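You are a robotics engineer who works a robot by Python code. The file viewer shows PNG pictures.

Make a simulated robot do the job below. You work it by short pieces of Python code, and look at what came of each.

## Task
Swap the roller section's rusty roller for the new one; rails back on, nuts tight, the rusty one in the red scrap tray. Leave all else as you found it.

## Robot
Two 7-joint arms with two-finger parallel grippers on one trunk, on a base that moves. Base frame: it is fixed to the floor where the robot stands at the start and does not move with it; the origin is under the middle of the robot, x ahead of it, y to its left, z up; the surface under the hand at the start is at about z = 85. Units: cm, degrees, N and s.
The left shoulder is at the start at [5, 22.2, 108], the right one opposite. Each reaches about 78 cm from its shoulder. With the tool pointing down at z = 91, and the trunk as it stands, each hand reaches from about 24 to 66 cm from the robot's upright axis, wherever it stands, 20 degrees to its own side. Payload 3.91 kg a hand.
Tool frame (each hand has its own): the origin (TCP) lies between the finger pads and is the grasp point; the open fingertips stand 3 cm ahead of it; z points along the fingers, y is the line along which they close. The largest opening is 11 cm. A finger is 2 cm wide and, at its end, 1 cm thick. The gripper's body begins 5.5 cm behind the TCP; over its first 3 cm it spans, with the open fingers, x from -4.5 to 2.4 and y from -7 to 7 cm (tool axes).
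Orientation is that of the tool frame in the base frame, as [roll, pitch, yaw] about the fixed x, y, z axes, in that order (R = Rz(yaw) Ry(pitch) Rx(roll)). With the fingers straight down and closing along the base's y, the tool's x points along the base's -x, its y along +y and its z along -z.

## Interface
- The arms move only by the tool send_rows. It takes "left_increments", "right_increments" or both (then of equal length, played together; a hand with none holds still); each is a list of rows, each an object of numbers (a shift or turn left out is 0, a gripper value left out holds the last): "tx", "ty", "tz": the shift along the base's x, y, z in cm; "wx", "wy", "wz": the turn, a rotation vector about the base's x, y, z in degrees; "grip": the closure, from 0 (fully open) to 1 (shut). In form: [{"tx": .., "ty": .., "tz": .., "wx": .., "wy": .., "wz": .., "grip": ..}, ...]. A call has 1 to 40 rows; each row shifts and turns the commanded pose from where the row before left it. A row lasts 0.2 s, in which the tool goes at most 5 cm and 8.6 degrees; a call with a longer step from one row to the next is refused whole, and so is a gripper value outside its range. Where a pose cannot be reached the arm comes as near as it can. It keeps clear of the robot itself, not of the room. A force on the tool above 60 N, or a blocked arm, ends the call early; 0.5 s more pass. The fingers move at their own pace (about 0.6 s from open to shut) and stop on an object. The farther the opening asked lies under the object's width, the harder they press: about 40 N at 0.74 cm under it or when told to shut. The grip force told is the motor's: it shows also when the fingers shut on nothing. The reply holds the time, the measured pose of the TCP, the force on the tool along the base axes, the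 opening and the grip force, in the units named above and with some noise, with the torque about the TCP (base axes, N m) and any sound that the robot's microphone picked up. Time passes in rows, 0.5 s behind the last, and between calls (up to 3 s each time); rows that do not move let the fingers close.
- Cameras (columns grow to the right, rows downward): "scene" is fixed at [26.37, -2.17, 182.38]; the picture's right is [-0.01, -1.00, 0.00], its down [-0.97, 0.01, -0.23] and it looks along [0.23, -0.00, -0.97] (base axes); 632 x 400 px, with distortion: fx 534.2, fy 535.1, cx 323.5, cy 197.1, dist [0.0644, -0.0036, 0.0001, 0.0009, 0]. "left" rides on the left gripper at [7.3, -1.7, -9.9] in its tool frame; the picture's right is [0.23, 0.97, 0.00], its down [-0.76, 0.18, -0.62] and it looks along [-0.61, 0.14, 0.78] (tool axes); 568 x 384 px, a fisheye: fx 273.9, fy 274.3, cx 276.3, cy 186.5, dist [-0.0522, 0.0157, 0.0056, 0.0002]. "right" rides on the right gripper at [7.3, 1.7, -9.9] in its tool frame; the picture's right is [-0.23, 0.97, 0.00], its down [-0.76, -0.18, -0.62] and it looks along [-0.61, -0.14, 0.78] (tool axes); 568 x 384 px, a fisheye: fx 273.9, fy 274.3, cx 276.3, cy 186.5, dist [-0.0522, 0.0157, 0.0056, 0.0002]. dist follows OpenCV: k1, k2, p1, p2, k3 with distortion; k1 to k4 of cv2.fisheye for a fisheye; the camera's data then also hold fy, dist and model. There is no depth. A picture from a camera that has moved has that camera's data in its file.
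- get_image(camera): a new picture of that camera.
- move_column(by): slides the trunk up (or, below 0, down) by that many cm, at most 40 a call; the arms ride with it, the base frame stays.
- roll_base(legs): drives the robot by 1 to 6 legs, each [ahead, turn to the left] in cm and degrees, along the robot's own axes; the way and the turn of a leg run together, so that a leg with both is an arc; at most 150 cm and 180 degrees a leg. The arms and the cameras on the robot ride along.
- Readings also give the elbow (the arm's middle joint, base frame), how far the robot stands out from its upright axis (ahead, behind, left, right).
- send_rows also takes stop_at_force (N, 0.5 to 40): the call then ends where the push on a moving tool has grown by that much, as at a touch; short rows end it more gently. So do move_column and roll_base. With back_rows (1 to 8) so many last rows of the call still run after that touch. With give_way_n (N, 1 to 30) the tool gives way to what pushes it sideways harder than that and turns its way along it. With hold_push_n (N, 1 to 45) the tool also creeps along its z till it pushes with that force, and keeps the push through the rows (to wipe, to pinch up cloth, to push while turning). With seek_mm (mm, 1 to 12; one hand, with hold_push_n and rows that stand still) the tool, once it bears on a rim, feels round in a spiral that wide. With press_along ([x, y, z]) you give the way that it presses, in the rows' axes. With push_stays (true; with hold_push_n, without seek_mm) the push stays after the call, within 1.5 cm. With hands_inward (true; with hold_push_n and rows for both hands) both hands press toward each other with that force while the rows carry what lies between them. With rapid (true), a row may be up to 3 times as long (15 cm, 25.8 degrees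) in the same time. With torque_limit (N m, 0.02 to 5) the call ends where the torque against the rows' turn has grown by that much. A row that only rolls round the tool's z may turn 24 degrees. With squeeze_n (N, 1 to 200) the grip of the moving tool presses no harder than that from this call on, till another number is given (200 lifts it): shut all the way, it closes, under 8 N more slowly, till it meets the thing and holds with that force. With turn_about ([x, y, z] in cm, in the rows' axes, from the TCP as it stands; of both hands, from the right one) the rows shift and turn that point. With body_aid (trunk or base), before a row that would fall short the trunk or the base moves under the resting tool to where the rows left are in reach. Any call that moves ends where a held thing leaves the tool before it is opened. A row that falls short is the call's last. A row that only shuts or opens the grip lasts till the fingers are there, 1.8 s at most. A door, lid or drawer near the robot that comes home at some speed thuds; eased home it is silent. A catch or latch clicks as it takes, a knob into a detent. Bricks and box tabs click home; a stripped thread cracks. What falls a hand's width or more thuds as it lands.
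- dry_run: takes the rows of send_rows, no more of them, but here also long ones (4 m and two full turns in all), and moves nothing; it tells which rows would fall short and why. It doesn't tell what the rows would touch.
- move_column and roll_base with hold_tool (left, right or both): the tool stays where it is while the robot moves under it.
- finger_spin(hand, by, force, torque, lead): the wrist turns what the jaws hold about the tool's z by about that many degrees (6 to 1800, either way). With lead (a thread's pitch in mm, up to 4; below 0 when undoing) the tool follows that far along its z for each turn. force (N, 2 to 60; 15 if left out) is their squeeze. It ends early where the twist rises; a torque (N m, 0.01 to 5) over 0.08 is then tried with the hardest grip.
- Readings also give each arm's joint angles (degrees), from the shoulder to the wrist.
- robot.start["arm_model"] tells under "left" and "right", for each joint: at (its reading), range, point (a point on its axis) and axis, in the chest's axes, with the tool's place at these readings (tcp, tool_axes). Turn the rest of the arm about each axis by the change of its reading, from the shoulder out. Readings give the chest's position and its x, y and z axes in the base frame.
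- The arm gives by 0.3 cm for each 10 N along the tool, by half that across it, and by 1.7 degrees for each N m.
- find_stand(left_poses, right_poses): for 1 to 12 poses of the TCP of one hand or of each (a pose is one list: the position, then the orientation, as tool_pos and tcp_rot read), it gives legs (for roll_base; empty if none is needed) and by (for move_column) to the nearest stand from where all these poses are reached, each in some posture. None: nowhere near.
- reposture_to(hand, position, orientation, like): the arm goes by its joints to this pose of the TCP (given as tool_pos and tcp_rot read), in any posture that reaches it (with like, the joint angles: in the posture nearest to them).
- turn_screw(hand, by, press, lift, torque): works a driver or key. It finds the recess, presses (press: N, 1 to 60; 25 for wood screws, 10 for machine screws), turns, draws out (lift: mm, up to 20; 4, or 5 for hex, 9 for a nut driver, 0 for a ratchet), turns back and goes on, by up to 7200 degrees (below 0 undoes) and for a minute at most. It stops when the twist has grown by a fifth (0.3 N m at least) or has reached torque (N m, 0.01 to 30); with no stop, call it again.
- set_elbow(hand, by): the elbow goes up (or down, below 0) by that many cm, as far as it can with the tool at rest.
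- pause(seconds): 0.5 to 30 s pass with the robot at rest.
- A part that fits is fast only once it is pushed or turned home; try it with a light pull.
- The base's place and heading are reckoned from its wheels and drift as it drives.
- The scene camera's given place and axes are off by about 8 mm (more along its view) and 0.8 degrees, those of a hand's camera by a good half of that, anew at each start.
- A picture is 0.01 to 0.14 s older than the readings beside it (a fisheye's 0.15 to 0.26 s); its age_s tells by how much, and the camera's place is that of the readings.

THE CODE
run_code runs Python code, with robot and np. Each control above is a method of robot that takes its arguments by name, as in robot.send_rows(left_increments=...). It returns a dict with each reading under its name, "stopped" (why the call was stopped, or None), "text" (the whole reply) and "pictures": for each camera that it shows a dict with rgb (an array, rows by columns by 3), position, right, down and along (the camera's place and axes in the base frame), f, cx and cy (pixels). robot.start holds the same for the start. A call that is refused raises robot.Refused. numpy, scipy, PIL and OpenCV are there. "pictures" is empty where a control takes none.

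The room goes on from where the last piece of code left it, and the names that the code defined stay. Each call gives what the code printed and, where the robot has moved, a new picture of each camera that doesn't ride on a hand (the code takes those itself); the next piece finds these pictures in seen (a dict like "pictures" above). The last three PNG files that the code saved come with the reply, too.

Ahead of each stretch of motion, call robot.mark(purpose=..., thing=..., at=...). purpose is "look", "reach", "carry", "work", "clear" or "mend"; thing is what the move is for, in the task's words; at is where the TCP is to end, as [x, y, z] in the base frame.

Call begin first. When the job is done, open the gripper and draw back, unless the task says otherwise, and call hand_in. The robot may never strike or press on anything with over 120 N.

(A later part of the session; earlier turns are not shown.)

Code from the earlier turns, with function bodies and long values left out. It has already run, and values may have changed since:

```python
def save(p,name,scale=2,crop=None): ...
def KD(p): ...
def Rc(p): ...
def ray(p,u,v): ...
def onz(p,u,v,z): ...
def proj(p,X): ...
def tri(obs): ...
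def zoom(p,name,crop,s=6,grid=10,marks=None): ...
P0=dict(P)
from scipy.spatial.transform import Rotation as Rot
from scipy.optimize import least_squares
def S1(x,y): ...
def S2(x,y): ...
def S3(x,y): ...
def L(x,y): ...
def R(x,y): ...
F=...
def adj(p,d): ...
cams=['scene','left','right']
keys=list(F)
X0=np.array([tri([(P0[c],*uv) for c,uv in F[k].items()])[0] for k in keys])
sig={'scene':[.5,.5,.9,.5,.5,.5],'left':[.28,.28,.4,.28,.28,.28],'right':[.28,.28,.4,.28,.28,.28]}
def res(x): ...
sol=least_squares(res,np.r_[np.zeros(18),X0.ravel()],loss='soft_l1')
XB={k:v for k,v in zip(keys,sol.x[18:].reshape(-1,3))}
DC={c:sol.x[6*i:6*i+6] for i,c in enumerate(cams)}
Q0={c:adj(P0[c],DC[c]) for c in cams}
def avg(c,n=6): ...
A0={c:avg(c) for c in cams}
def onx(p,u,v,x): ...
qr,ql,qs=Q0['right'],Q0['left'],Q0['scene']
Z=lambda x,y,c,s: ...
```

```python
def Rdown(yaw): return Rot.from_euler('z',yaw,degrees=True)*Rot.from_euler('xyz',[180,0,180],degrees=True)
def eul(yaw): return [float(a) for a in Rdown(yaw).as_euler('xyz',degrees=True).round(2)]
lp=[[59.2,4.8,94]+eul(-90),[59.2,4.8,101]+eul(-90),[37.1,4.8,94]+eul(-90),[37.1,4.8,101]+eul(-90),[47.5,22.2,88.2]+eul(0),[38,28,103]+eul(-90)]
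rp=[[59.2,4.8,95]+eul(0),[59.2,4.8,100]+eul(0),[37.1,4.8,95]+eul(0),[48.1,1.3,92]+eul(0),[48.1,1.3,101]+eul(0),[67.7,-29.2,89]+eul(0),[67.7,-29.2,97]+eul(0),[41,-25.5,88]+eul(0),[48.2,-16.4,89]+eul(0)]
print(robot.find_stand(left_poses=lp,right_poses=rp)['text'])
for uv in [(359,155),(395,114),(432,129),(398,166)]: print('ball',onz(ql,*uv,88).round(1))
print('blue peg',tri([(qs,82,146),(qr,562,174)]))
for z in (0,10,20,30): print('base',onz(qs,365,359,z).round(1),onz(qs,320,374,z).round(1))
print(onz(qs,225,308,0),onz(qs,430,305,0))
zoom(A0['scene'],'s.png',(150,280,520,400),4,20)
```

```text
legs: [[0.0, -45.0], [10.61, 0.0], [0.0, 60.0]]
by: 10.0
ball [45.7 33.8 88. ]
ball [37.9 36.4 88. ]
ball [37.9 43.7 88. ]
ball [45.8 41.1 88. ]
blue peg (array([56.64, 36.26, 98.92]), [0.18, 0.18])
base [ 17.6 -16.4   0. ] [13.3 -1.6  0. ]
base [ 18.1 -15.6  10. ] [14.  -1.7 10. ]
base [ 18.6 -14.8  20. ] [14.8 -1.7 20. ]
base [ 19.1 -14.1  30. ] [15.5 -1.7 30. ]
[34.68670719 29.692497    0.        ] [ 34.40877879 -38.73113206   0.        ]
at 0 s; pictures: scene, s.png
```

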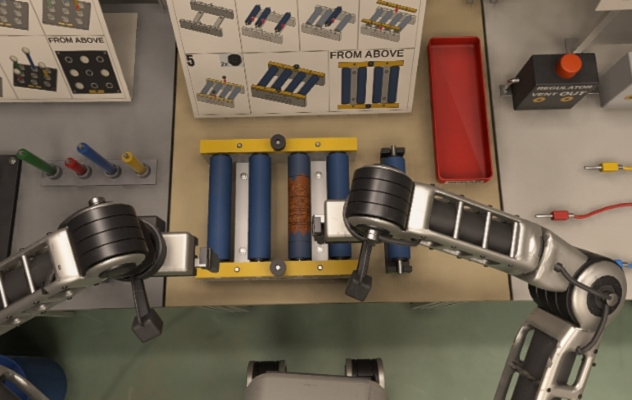

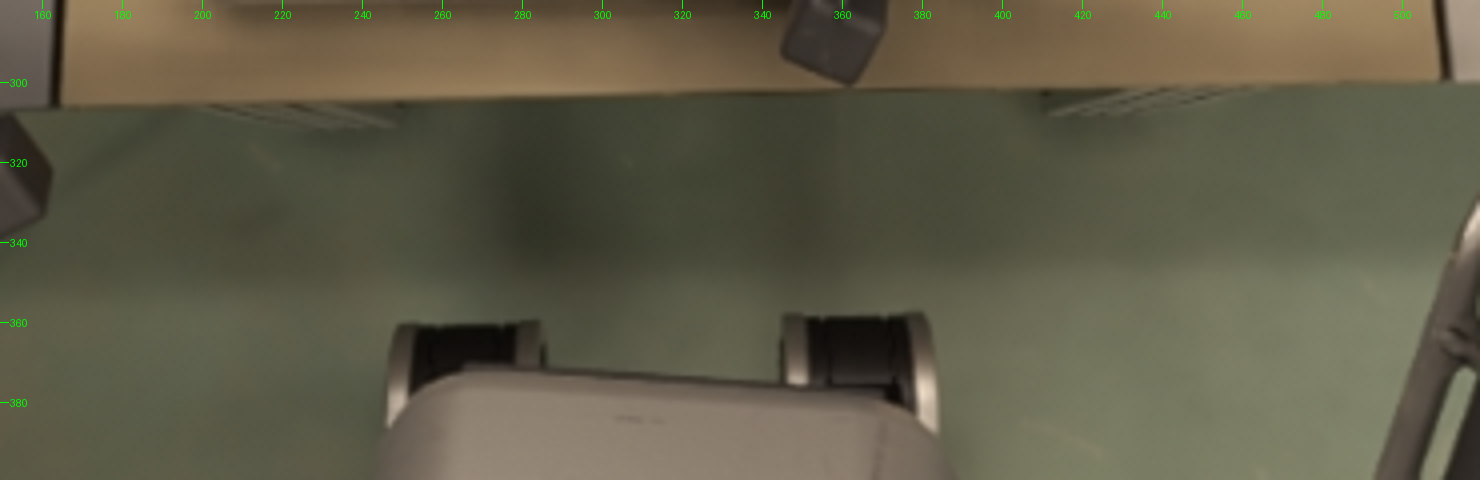

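```python
AM=robot.start['arm_model']
def fk(h,q):
    m=AM[h];Rm=np.eye(3);t=np.zeros(3);pts=[]
    for i in range(7):
        a=np.array(m['axis'][i]);p=np.array(m['point'][i]);pts.append(Rm@p+t)
        Ri=Rot.from_rotvec(a/np.linalg.norm(a)*np.radians(q[i]-m['at'][i])).as_matrix()
        t=t+Rm@(p-Ri@p);Rm=Rm@Ri
    return Rm@np.array(m['tcp'])+t,Rm@np.array(m['tool_axes']).T,pts
def ik(h,pos,yaw,chest,q0=None):
    m=AM[h];q0=np.array(m['at'] if q0 is None else q0,float);rg=np.array(m['range'])
    q0=np.clip(q0,rg[:,0]+1.1,rg[:,1]-1.1);Rt=Rdown(yaw).as_matrix()
    def f(q):
        p,Rm,_=fk(h,q);return np.r_[p+chest-pos,np.degrees(Rot.from_matrix(Rm@Rt.T).as_rotvec())*.5,(q-q0)*0.002]
    s=least_squares(f,q0,bounds=(rg[:,0]+1,rg[:,1]-1))
    return s.x.round(0),round(float(np.linalg.norm(s.fun[:6])),2),(fk(h,s.x)[2][3]+chest).round(0)
lpp=[([59.2,4.8,94],-90),([59.2,4.8,100],-90),([37.1,4.8,94],-90),([37.1,4.8,100],-90),([47.5,22.2,88.2],0),([40,28,101],-90)]
rpp=[(p[:3],0) for p in rp]
for ch in ([8,0,108],[8,0,116],[9,0,120]):
    print(ch)
    for h,ps in (('left',lpp),('right',rpp)):
        for p,y in ps: print(' ',h,p,y,*ik(h,np.array(p,float),y,np.array(ch,float)))
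```

```text
[8, 0, 108]
  left [59.2, 4.8, 94] -90 [ 96.  15. -89.  72.  94. -94. -32.] 0.0 [ 42.  28. 111.]
  left [59.2, 4.8, 100] -90 [ 101.   14.  -86.   69.   97. -100.  -34.] 0.0 [ 42.  27. 114.]
  left [37.1, 4.8, 94] -90 [ 94.  26. -83. 126.  98. -95.  11.] 0.0 [ 41.  33. 110.]
  left [37.1, 4.8, 100] -90 [  98.   24.  -74.  122.  107. -102.   11.] 0.0 [ 41.  33. 112.]
  left [47.5, 22.2, 88.2] 0 [ 90.  57. -92. 116.  89. -88.  59.] 0.0 [ 31.  46. 108.]
  left [40, 28, 101] -90 [ 101.   72.  -75.  126.  108. -108.  -33.] 0.0 [ 24.  50. 111.]
  right [59.2, 4.8, 95] 0 [  95.   -3.  -85.   55.  -89.   97. -122.] 0.0 [ 42. -18. 111.]
  right [59.2, 4.8, 100] 0 [ 100.   -5.  -82.   51.  -87.  101. -123.] 0.0 [ 42. -18. 113.]
  right [37.1, 4.8, 95] 0 [ 93.   6. -81. 110. -84.  98. -75.] 0.0 [ 43. -23. 110.]
  right [48.1, 1.3, 92] 0 [ 89.  13. -83.  95. -90.  96. -97.] 0.0 [ 42. -27. 108.]
  right [48.1, 1.3, 101] 0 [ 98.  11. -77.  91. -81. 104. -98.] 0.0 [ 42. -26. 113.]
  right [67.7, -29.2, 89] 0 [  88.   31.  -86.   48.  -93.   91. -163.] 0.0 [ 40. -36. 107.]
  right [67.7, -29.2, 97] 0 [  96.   29.  -85.   44.  -92.  100. -164.] 0.0 [ 40. -35. 111.]
  right [41, -25.5, 88] 0 [  83.   70.  -84.  130.  -93.   91. -120.] 0.0 [ 25. -50. 107.]
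  right [48.2, -16.4, 89] 0 [  84.   46.  -83.  113.  -93.   94. -113.] 0.0 [ 35. -42. 106.]
[8, 0, 116]
  left [59.2, 4.8, 94] -90 [ 89.  15. -94.  73.  90. -85. -32.] 0.0 [ 42.  28. 115.]
  left [59.2, 4.8, 100] -90 [ 94.  15. -90.  73.  93. -92. -32.] 0.0 [ 42.  28. 118.]
  left [37.1, 4.8, 94] -90 [ 88.  26. -95. 127.  85. -87.  11.] 0.0 [ 41.  33. 115.]
  left [37.1, 4.8, 100] -90 [ 92.  26. -86. 127.  95. -93.  11.] 0.0 [ 41.  33. 117.]
  left [47.5, 22.2, 88.2] 0 [ 82.  55. -98. 113.  80. -79.  59.] 0.0 [ 31.  45. 113.]
  left [40, 28, 101] -90 [ 96.  76. -87. 131.  97. -95. -34.] 0.0 [ 22.  51. 117.]
  right [59.2, 4.8, 95] 0 [  87.   -3.  -89.   56.  -93.   89. -121.] 0.0 [ 43. -19. 114.]
  right [59.2, 4.8, 100] 0 [  92.   -3.  -86.   56.  -91.   94. -121.] 0.0 [ 43. -19. 117.]
  right [37.1, 4.8, 95] 0 [ 83.   6. -88. 112. -96.  93. -75.] 0.0 [ 43. -23. 112.]
  right [48.1, 1.3, 92] 0 [ 81.  13. -89.  95. -99.  89. -98.] 0.0 [ 42. -27. 112.]
  right [48.1, 1.3, 101] 0 [ 90.  13. -83.  95. -89.  97. -97.] 0.0 [ 42. -27. 116.]
  right [67.7, -29.2, 89] 0 [  81.   29.  -88.   44.  -94.   83. -164.] 0.0 [ 40. -35. 112.]
  right [67.7, -29.2, 97] 0 [  88.   31.  -86.   48.  -93.   91. -163.] 0.0 [ 40. -36. 115.]
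  right [41, -25.5, 88] 0 [  75.   68.  -93.  127. -105.   80. -120.] 0.0 [ 25. -49. 112.]
  right [48.2, -16.4, 89] 0 [  77.   45.  -89.  111. -102.   85. -114.] 0.0 [ 35. -42. 111.]
[9, 0, 120]
  left [59.2, 4.8, 94] -90 [ 86.  16. -97.  75.  88. -81. -30.] 0.0 [ 43.  28. 118.]
  left [59.2, 4.8, 100] -90 [ 91.  16. -93.  77.  91. -88. -30.] 0.0 [ 43.  29. 120.]
  left [37.1, 4.8, 94] -90 [  85.   25. -101.  127.   78.  -82.   13.] 0.0 [ 42.  33. 117.]
  left [37.1, 4.8, 100] -90 [ 89.  26. -92. 129.  88. -89.  13.] 0.0 [ 42.  33. 120.]
  left [47.5, 22.2, 88.2] 0 [  77.   55. -100.  113.   75.  -74.   61.] 0.0 [ 32.  45. 116.]
  left [40, 28, 101] -90 [ 93.  78. -93. 134.  90. -89. -34.] 0.0 [ 22.  51. 120.]
  right [59.2, 4.8, 95] 0 [  83.   -2.  -91.   59.  -96.   86. -119.] 0.0 [ 43. -19. 116.]
  right [59.2, 4.8, 100] 0 [  88.   -1.  -88.   60.  -93.   91. -119.] 0.0 [ 44. -20. 119.]
  right [37.1, 4.8, 95] 0 [  78.    6.  -92.  112. -102.   91.  -74.] 0.0 [ 43. -23. 114.]
  right [48.1, 1.3, 92] 0 [  77.   13.  -92.   95. -103.   86.  -97.] 0.0 [ 43. -27. 113.]
  right [48.1, 1.3, 101] 0 [ 86.  13. -86.  98. -93.  94. -95.] 0.0 [ 43. -27. 118.]
  right [67.7, -29.2, 89] 0 [  77.   30.  -88.   46.  -95.   79. -163.] 0.0 [ 40. -35. 114.]
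  right [67.7, -29.2, 97] 0 [  84.   33.  -87.   52.  -94.   87. -161.] 0.0 [ 40. -37. 118.]
  right [41, -25.5, 88] 0 [  70.   67.  -97.  126. -111.   75. -118.] 0.0 [ 26. -49. 115.]
  right [48.2, -16.4, 89] 0 [  73.   45.  -92.  110. -107.   81. -113.] 0.0 [ 35. -42. 113.]
at 0 s; pictures: none, as the robot has not moved
```

```python
ST=dict(robot.start)
def upd(r):
    for k,v in r.items():
        if k not in('pictures',): ST[k]=v
    return r
def pos(h): return np.array(ST[h+'_tool_pos'],float)
def rot(h): return Rot.from_euler('xyz',ST[h+'_tcp_rot'],degrees=True)
def G(w): return float(np.clip(1-w/11.,0,1))
def row(dp,dr=(0,0,0),g=None):
    d=dict(tx=float(dp[0]),ty=float(dp[1]),tz=float(dp[2]),wx=float(dr[0]),wy=float(dr[1]),wz=float(dr[2]))
    if g is not None: d['grip']=float(g)
    return d
def longrows(h,ps,sh):
    p=pos(h);r=rot(h);out=[]
    for q,y in ps:
        q=np.array(q,float)-sh;rq=Rdown(y)
        out.append(row(q-p,np.degrees((rq*r.inv()).as_rotvec())));p=q;r=rq
    return out
for sh in ([8.5,0,0],[8.5,0,8]):
    print(sh)
    print(robot.dry_run(left_increments=longrows('left',[([44,28,110],0)]*len(rpp),np.array(sh)),right_increments=longrows('right',rpp,np.array(sh)))['text'])
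    print(robot.dry_run(left_increments=longrows('left',lpp,np.array(sh)),right_increments=longrows('right',[([47,-25,100],0)]*len(lpp),np.array(sh)))['text'])
```

```text
[8.5, 0, 0]
every row is in reach
every row is in reach
[8.5, 0, 8]
every row is in reach
every row is in reach
at 0 s; pictures: scene
```

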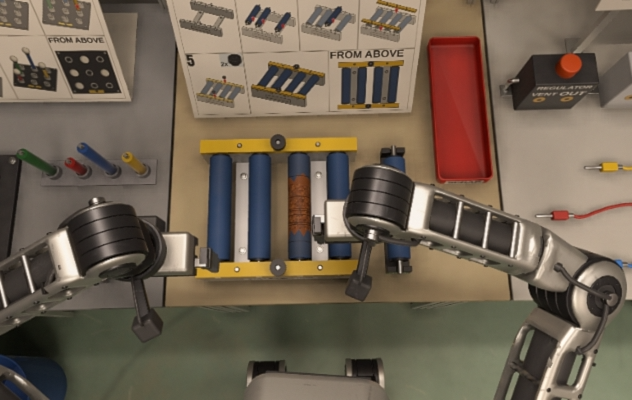

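```python
def show(r=None,hs=('left','right')):
    if r is not None: upd(r); print('stopped:',r['stopped'])
    for h in hs:
        print(h,ST[h+'_tool_pos'],ST[h+'_tcp_rot'],'F',ST[h+'_ft_force'],'T',ST[h+'_ft_torque'],'w',ST[h+'_grip_width'],'gf',ST[h+'_grip_force'],'q',ST[h+'_joint angles'])
robot.mark(purpose='reach',thing='far nut',at=[59.2,4.8,95.2])
r=upd(robot.roll_base(legs=[[8.5,0]]));print(r['text'])
A1={c:avg(c,4) for c in cams}
zoom(A1['left'],'l.png',(20,0,300,220),5,20)
zoom(A1['right'],'r.png',(170,0,510,220),4,20)
```

```text
time_s: 1.3
left_tool_pos: [44.21, 18.87, 111.37]
left_tcp_rot: [-179.9, 0.0, -179.9]
left_ft_force: [0.4, 0.4, 0.1]
left_ft_torque: [0.0, 0.04, 0.0]
left_grip_width: 11.0
left_grip_force: 0.0
left_joint angles: [114.5, 45.9, -75.3, 106.6, 117.9, -114.4, 69.2]
left_elbow: [33.42, 42.55, 117.29]
right_tool_pos: [48.1, -7.91, 109.92]
right_tcp_rot: [180.0, 0.0, -179.9]
right_ft_force: [-0.7, -0.1, -0.7]
right_ft_torque: [0.0, 0.02, 0.0]
right_grip_width: 10.99
right_grip_force: 0.1
right_joint angles: [105.8, 24.1, -69.4, 93.9, -72.1, 115.2, -103.5]
right_elbow: [40.12, -32.68, 116.22]
trunk travel left (down, up): [-32.2, 16.1]
robot x, y, heading: [8.88, 0.17, 0.1]
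stands out: [44.1, 29.3, 48.9, 39.4]
chest position: [8.69, 0.05, 107.89]
chest axes: [[1.0, 0.0015, -0.0003], [-0.0015, 1.0, 0.0], [0.0003, 0.0, 1.0]]
at 1 s; pictures: scene, l.png, r.png
```

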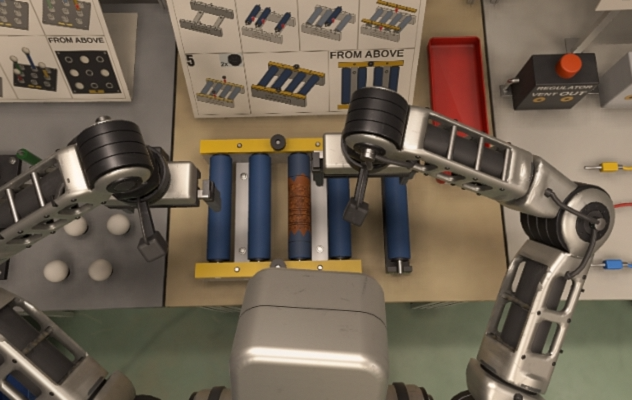

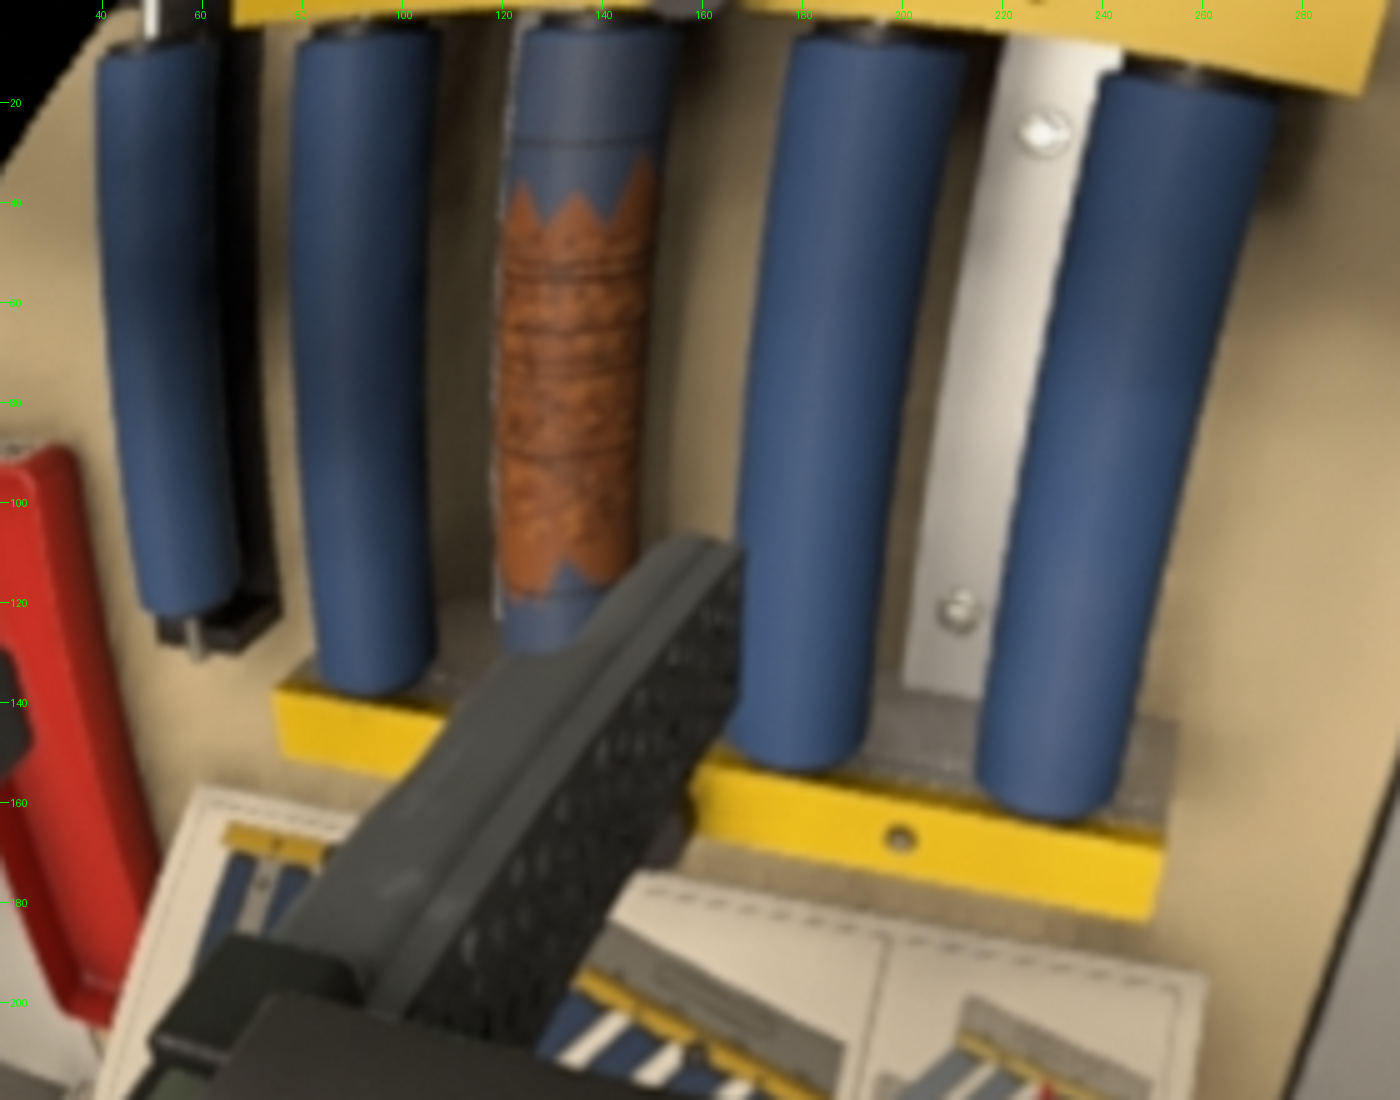

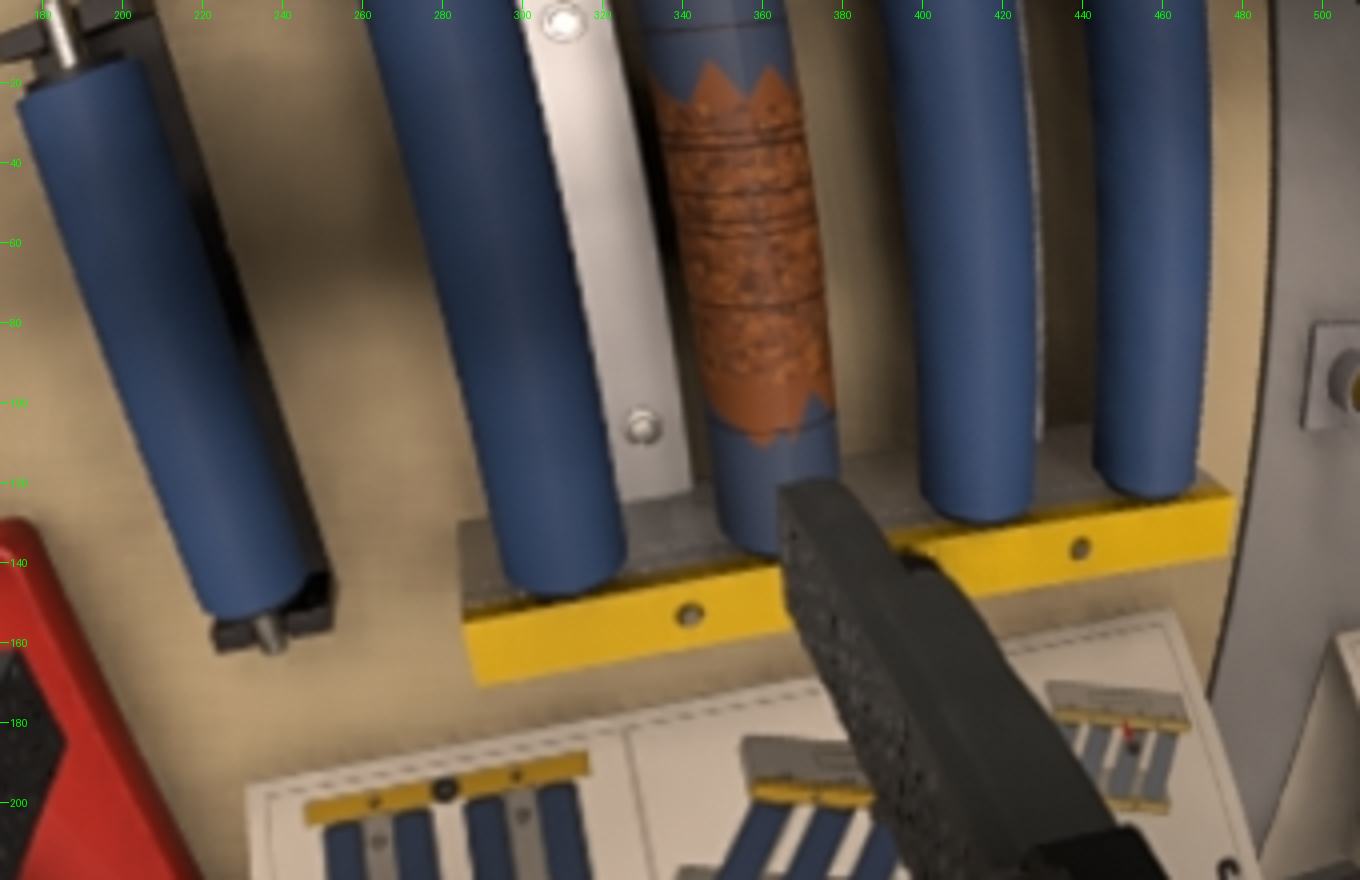

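```python
def mkpath(h,wps,yaw=None,w=None,v=3.0,rad=3.0,n=None,turn=(0,1),gspan=(0,0.8),R1=None,p0=None,r0=None):
    """smooth rows through waypoints (corners rounded); v = peak cm per row"""
    p0=pos(h) if p0 is None else np.array(p0,float); r0=rot(h) if r0 is None else r0
    W=[p0]+[np.array(q,float) for q in wps]
    pts=[W[0]]
    for i in range(1,len(W)-1):
        a,b,c=W[i-1],W[i],W[i+1];la,lc=np.linalg.norm(b-a),np.linalg.norm(c-b)
        ri=rad[i-1] if hasattr(rad,'__len__') else rad
        s=b+(a-b)/la*min(ri,la*(.5 if i>1 else .9));e=b+(c-b)/lc*min(ri*1.5,lc*(.5 if i<len(W)-2 else .9))
        for t in np.linspace(0,1,15): pts.append((1-t)**2*s+2*t*(1-t)*b+t*t*e)
    pts.append(W[-1]);pts=np.array(pts)
    s=np.r_[0,np.cumsum(np.linalg.norm(np.diff(pts,axis=0),axis=1))];Lg=s[-1]
    r1=R1 if R1 is not None else (r0 if yaw is None else Rdown(yaw))
    rv=np.degrees((r1*r0.inv()).as_rotvec())
    def build(n):
        t=np.linspace(0,1,n+1);a=0.3
        tt=np.linspace(0,1,1001);vv=np.minimum(1,np.minimum(tt,1-tt)/a+0.05);u=np.r_[0,np.cumsum((vv[1:]+vv[:-1])/2)];u=np.interp(t,tt,u/u[-1])
        Pp=np.array([np.interp(u*Lg,s,pts[:,k]) for k in range(3)]).T
        fr=np.clip((u-turn[0])/(turn[1]-turn[0]),0,1)
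        fg=np.clip((u-gspan[0])/(gspan[1]-gspan[0]),0,1)
        return Pp,fr,fg
    if n is None:
        n=2
        while True:
            Pp,fr,fg=build(n)
            if np.linalg.norm(np.diff(Pp,axis=0),axis=1).max()<=v and np.diff(fr).max()*np.linalg.norm(rv)<=8.2: break
            n+=1
    Pp,fr,fg=build(n);g0=G(ST[h+'_grip_width'])
    return [row(Pp[i+1]-Pp[i],rv*(fr[i+1]-fr[i]),None if (w is None or fg[i+1]==0) else g0+(G(w)-g0)*fg[i+1]) for i in range(n)]
def send(h,rows,**k):
    r=robot.send_rows(**{h+'_increments':rows},**k);show(r,(h,))
    for l in r['text'].split('\n'):
        if not l.startswith(('left_','right_','trunk travel','robot x','stands','chest axes')): print('  |',l)
    return r
def go(h,wps,send_kw={},**k): return send(h,mkpath(h,wps,**k),**send_kw)
# check of the drive's drift
c0=(20,0);c1=(170,0)
F1={'left':dict(scNL=Z(1044,132,c0,5),scFL=Z(959,612,c0,5),pinFL=Z(901,838,c0,5),F_Ln=Z(1166,848,c0,5),F_Lf=Z(1151,921,c0,5),N_Lf=Z(1361,96,c0,5),N_Rf=Z(234,29,c0,5),F_Rn=Z(273,689,c0,5),F_Rf=Z(283,755,c0,5),axF=Z(198,660,c0,5)),
'right':dict(scNR=Z(562,21,c1,4),scFR=Z(643,426,c1,4),pinFR=Z(690,614,c1,4),pinFL=Z(1080,548,c1,4),F_Ln=Z(1234,495,c1,4),F_Lf=Z(1231,553,c1,4),F_Rn=Z(464,623,c1,4),F_Rf=Z(478,687,c1,4),axF=Z(275,653,c1,4))}
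for c in F1:
    q=adj(A1[c],DC[c]);print(c,[(k,(onz(q,*uv,XB[k][2])-XB[k])[:2].round(2).tolist()) for k,uv in F1[c].items()])
robot.mark(purpose='reach',thing='far nut',at=[59.2,4.8,95.2])
go('right',[[59.2,4.8,103],[59.2,4.8,98.5]],yaw=0,w=4.4,rad=6)
A2={c:avg(c,4) for c in cams}
q=adj(A2['right'],DC['right'])
zoom(A2['right'],'r.png',(100,0,480,260),3,20,marks=proj(q,[XB[k] for k in keys]))
zoom(A2['left'],'l.png',(20,100,300,300),4,20)
```

```text
left [('scNL', [-0.04, -0.02]), ('scFL', [0.09, -0.03]), ('pinFL', [0.09, -0.02]), ('F_Ln', [0.08, 0.1]), ('F_Lf', [0.21, 0.03]), ('N_Lf', [-0.04, 0.0]), ('N_Rf', [0.17, -0.13]), ('F_Rn', [0.27, -0.37]), ('F_Rf', [0.17, -0.12]), ('axF', [0.24, -0.19])]
right [('scNR', [0.19, 0.1]), ('scFR', [0.1, 0.23]), ('pinFR', [0.06, 0.21]), ('pinFL', [-0.04, 0.05]), ('F_Ln', [0.01, 0.04]), ('F_Lf', [0.08, 0.04]), ('F_Rn', [0.16, 0.19]), ('F_Rf', [0.1, 0.26]), ('axF', [0.14, 0.19])]
stopped: None
right [59.29, 4.84, 98.63] [180.0, -0.2, 180.0] F [-0.7, 0.1, 0.8] T [-0.01, -0.03, -0.01] w 4.34 gf 0.0 q [103.6, -3.3, -93.3, 54.4, -76.4, 94.7, -122.1]
  | time_s: 3.9
  | right joints allow a turn about the tool's z of: [300.0, -50.0]
  | chest position: [8.72, 0.05, 107.9]
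at 4 s; pictures: scene, r.png, l.png
```

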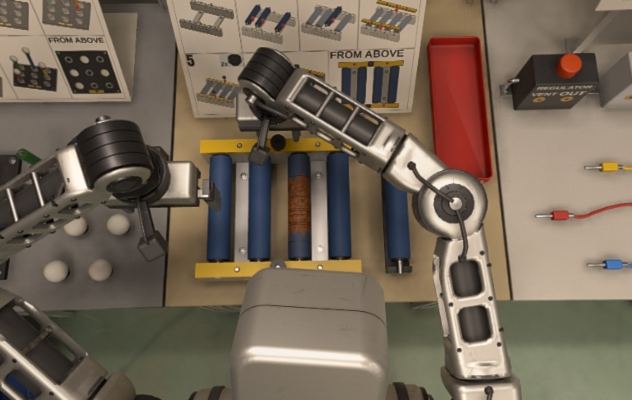

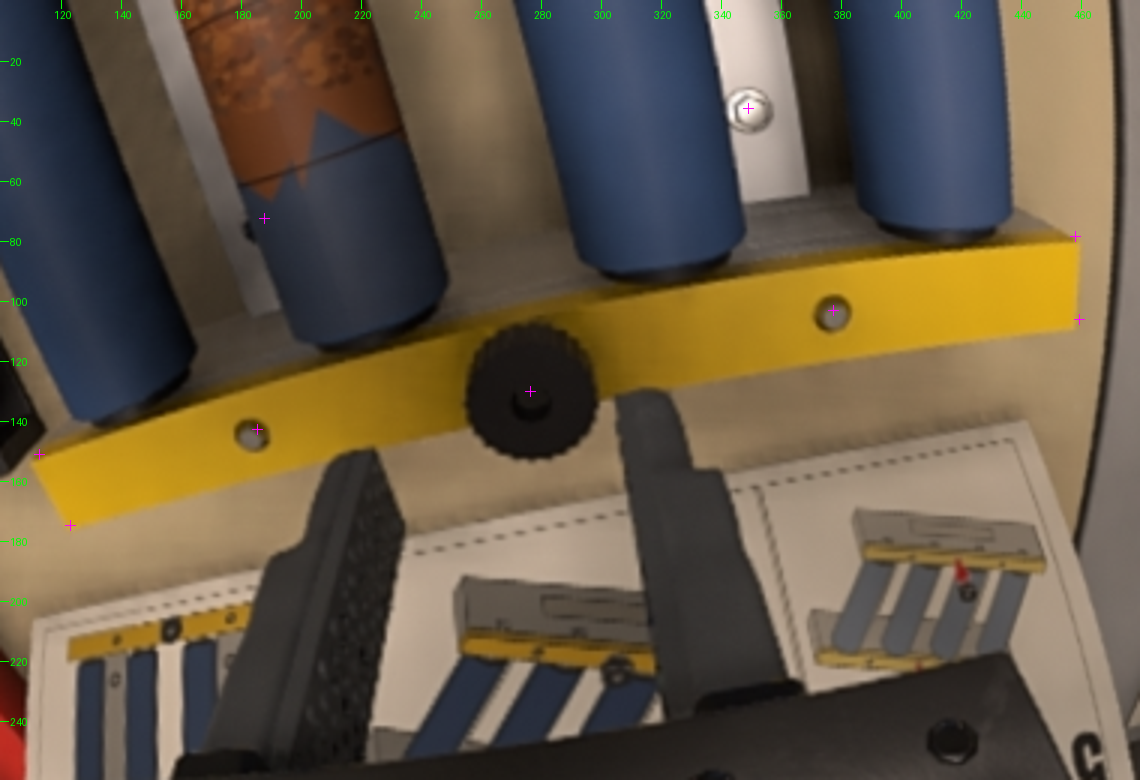

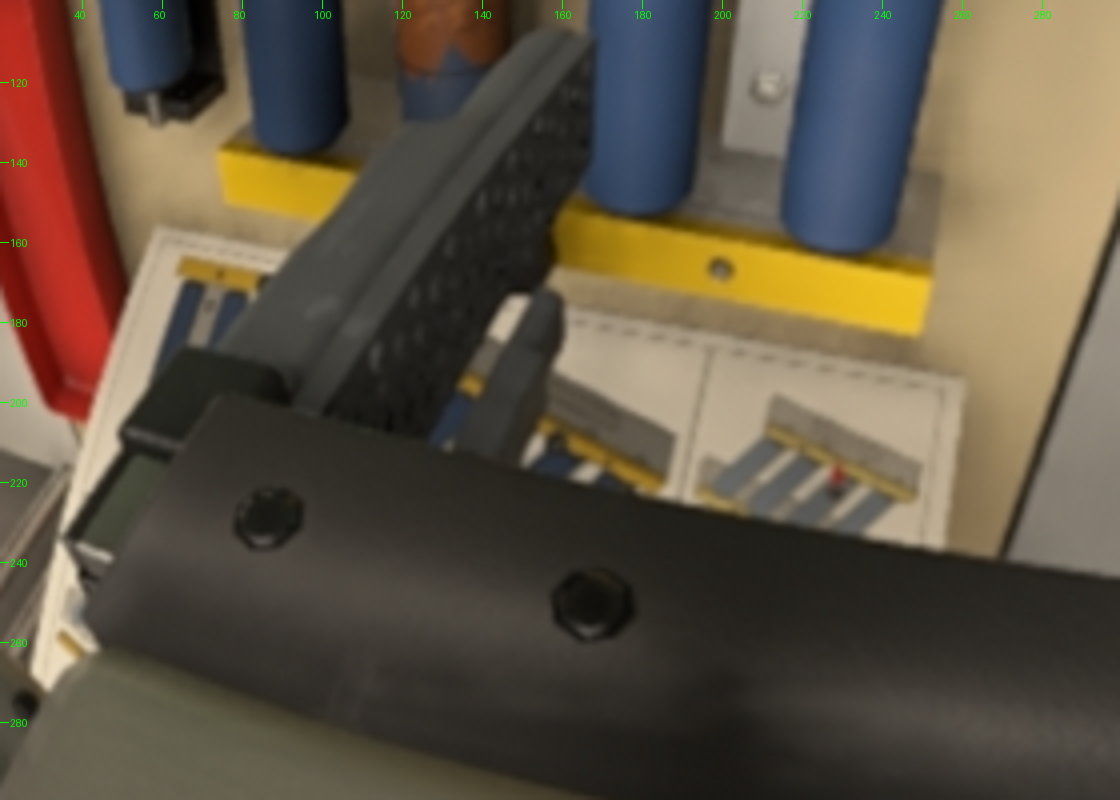

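```python
def bright(p,g=0.55):
    q=dict(p);q['rgb']=(255*(p['rgb']/255.)**g).astype(np.uint8);return q
def tool2w(h,X): return pos(h)+rot(h).apply(X)
upd(robot.get_image(camera='right'))
q=adj(A2['right'],DC['right'])
w=4.34/2
tips=[[sx,sy*w,3] for sx in(1,-1) for sy in(1,-1)]+[[1,w+1,3],[1,-w-1,3],[1,w,0],[1,-w,0],[-1,-w,0]]
zoom(bright(A2['right']),'r.png',(170,90,360,250),7,10,marks=proj(q,tool2w('right',tips)))
zoom(bright(A2['right']),'r2.png',(170,90,360,250),7,10,marks=proj(A2['right'],tool2w('right',tips)))
zoom(bright(A1['right']),'r3.png',(70,100,490,320),3,20)
print(pos('right'),A2['right']['position'],rot('right').inv().apply(A2['right']['position']-pos('right')))
```

```text
[59.29  4.84 98.63] [ 52.01   6.45 108.5 ] [ 7.31440838  1.61       -9.84452793]
at 4 s; pictures: r.png, r2.png, r3.png
```

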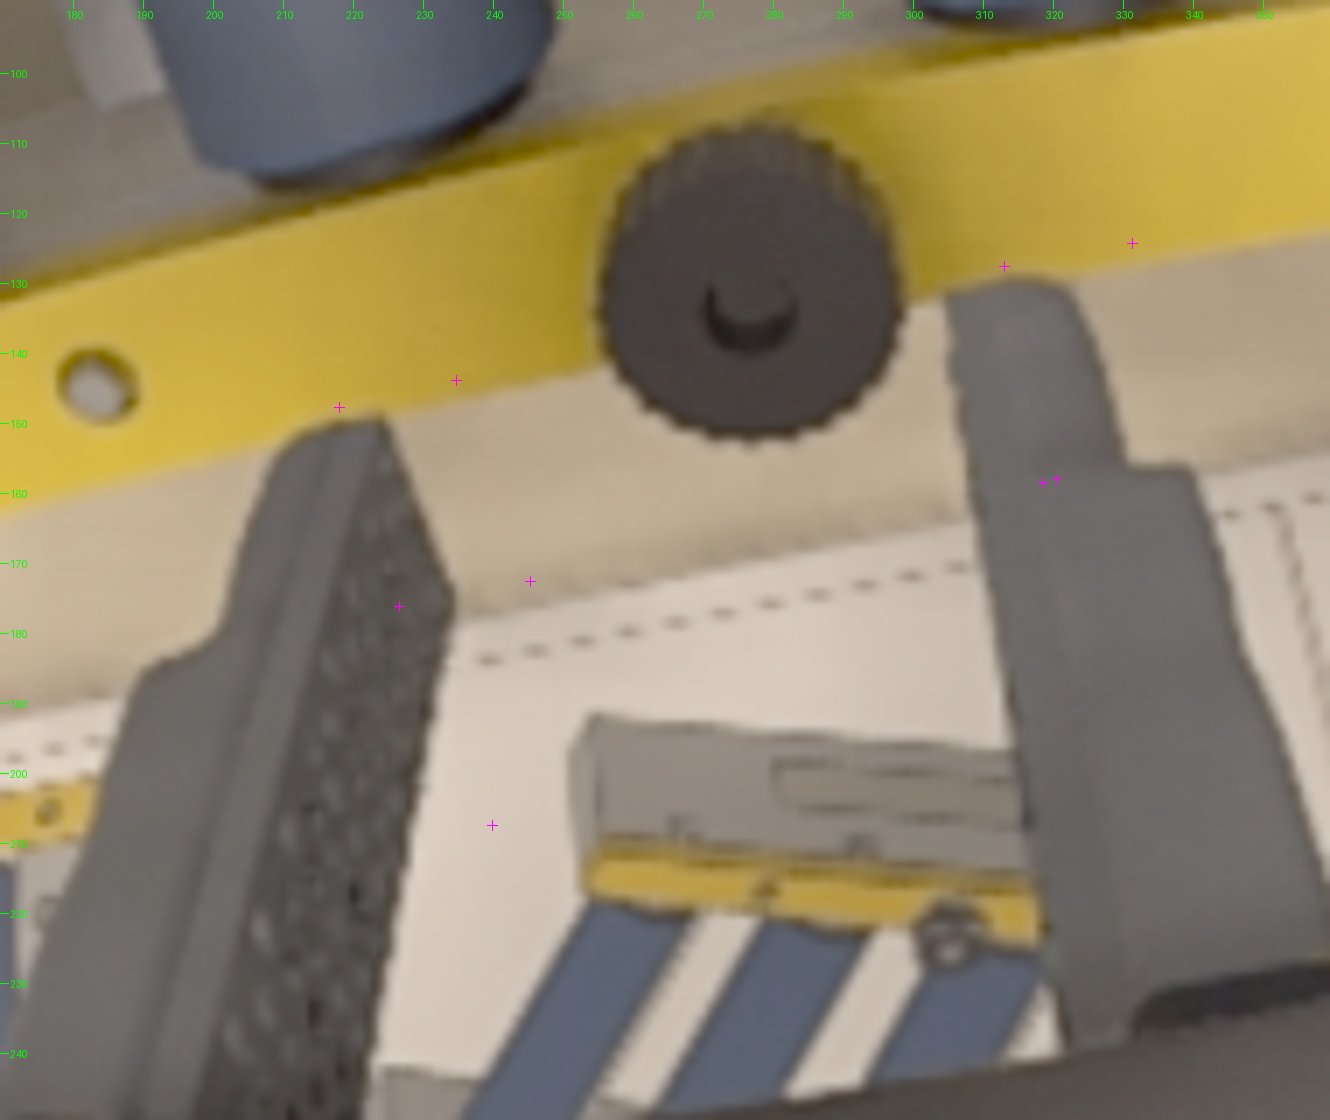

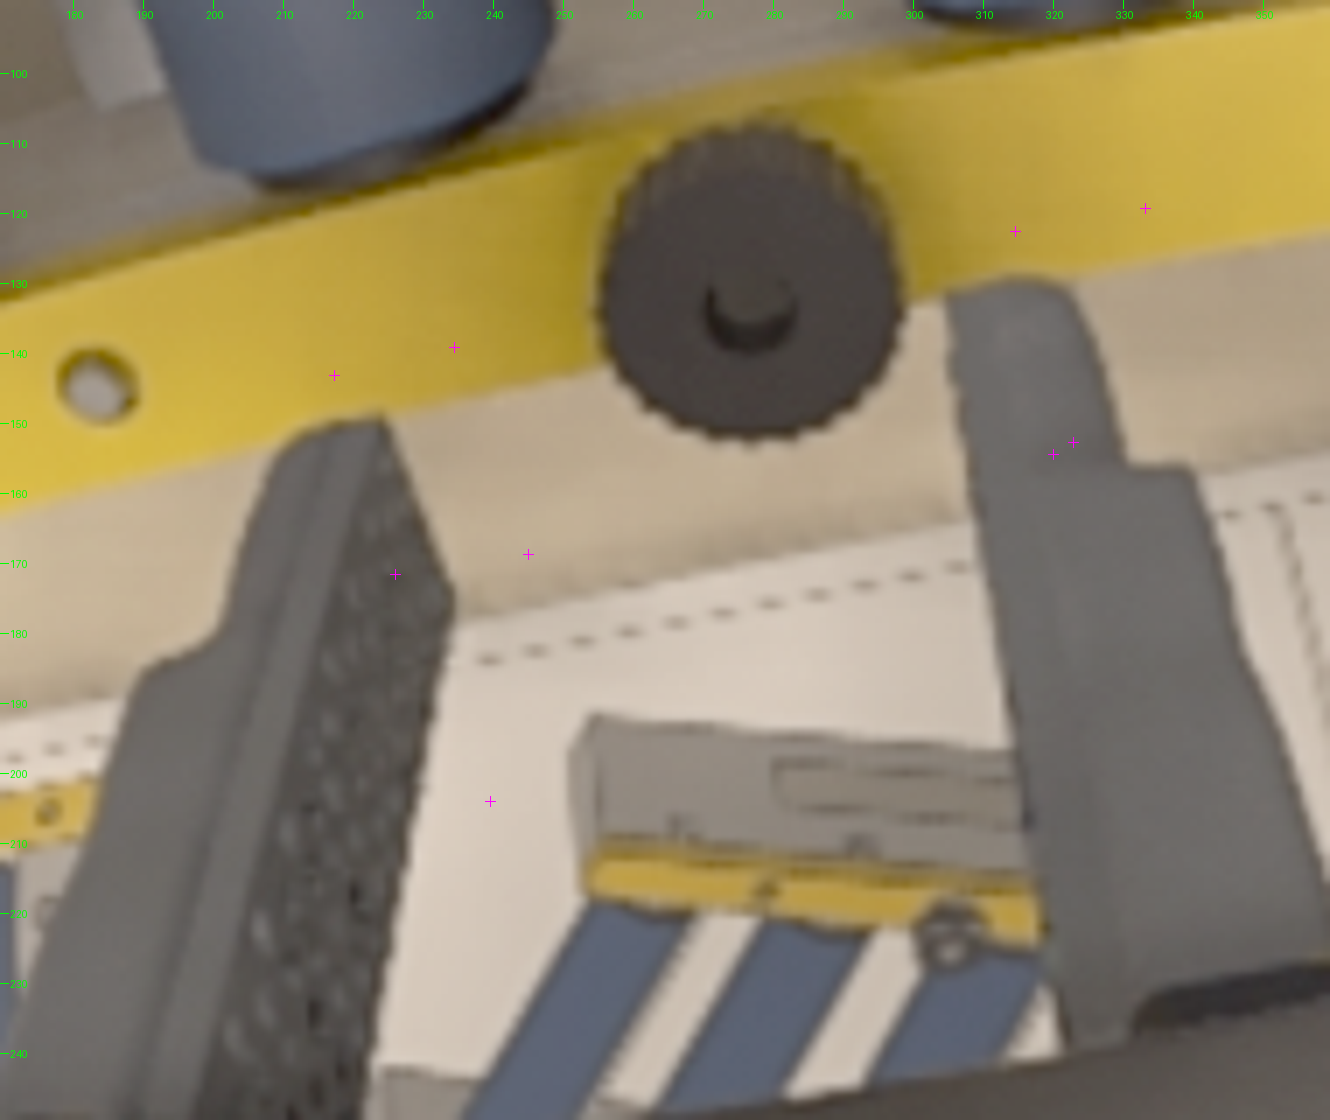

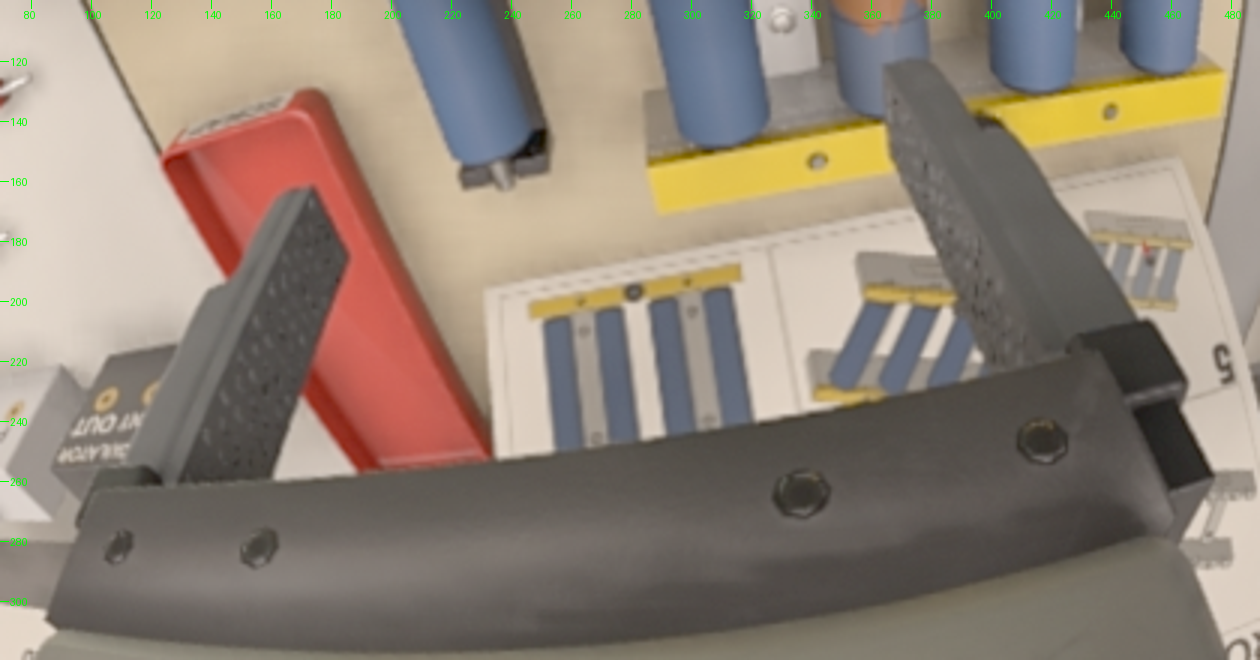

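```python
zoom(bright(A1['left']),'l.png',(335,130,415,200),10,10)
zoom(bright(A1['right']),'r.png',(145,140,215,210),10,10)
zoom(bright(A2['right']),'r2.png',(100,20,470,190),4,20)
```

```text
at 4 s; pictures: l.png, r.png, r2.png
```

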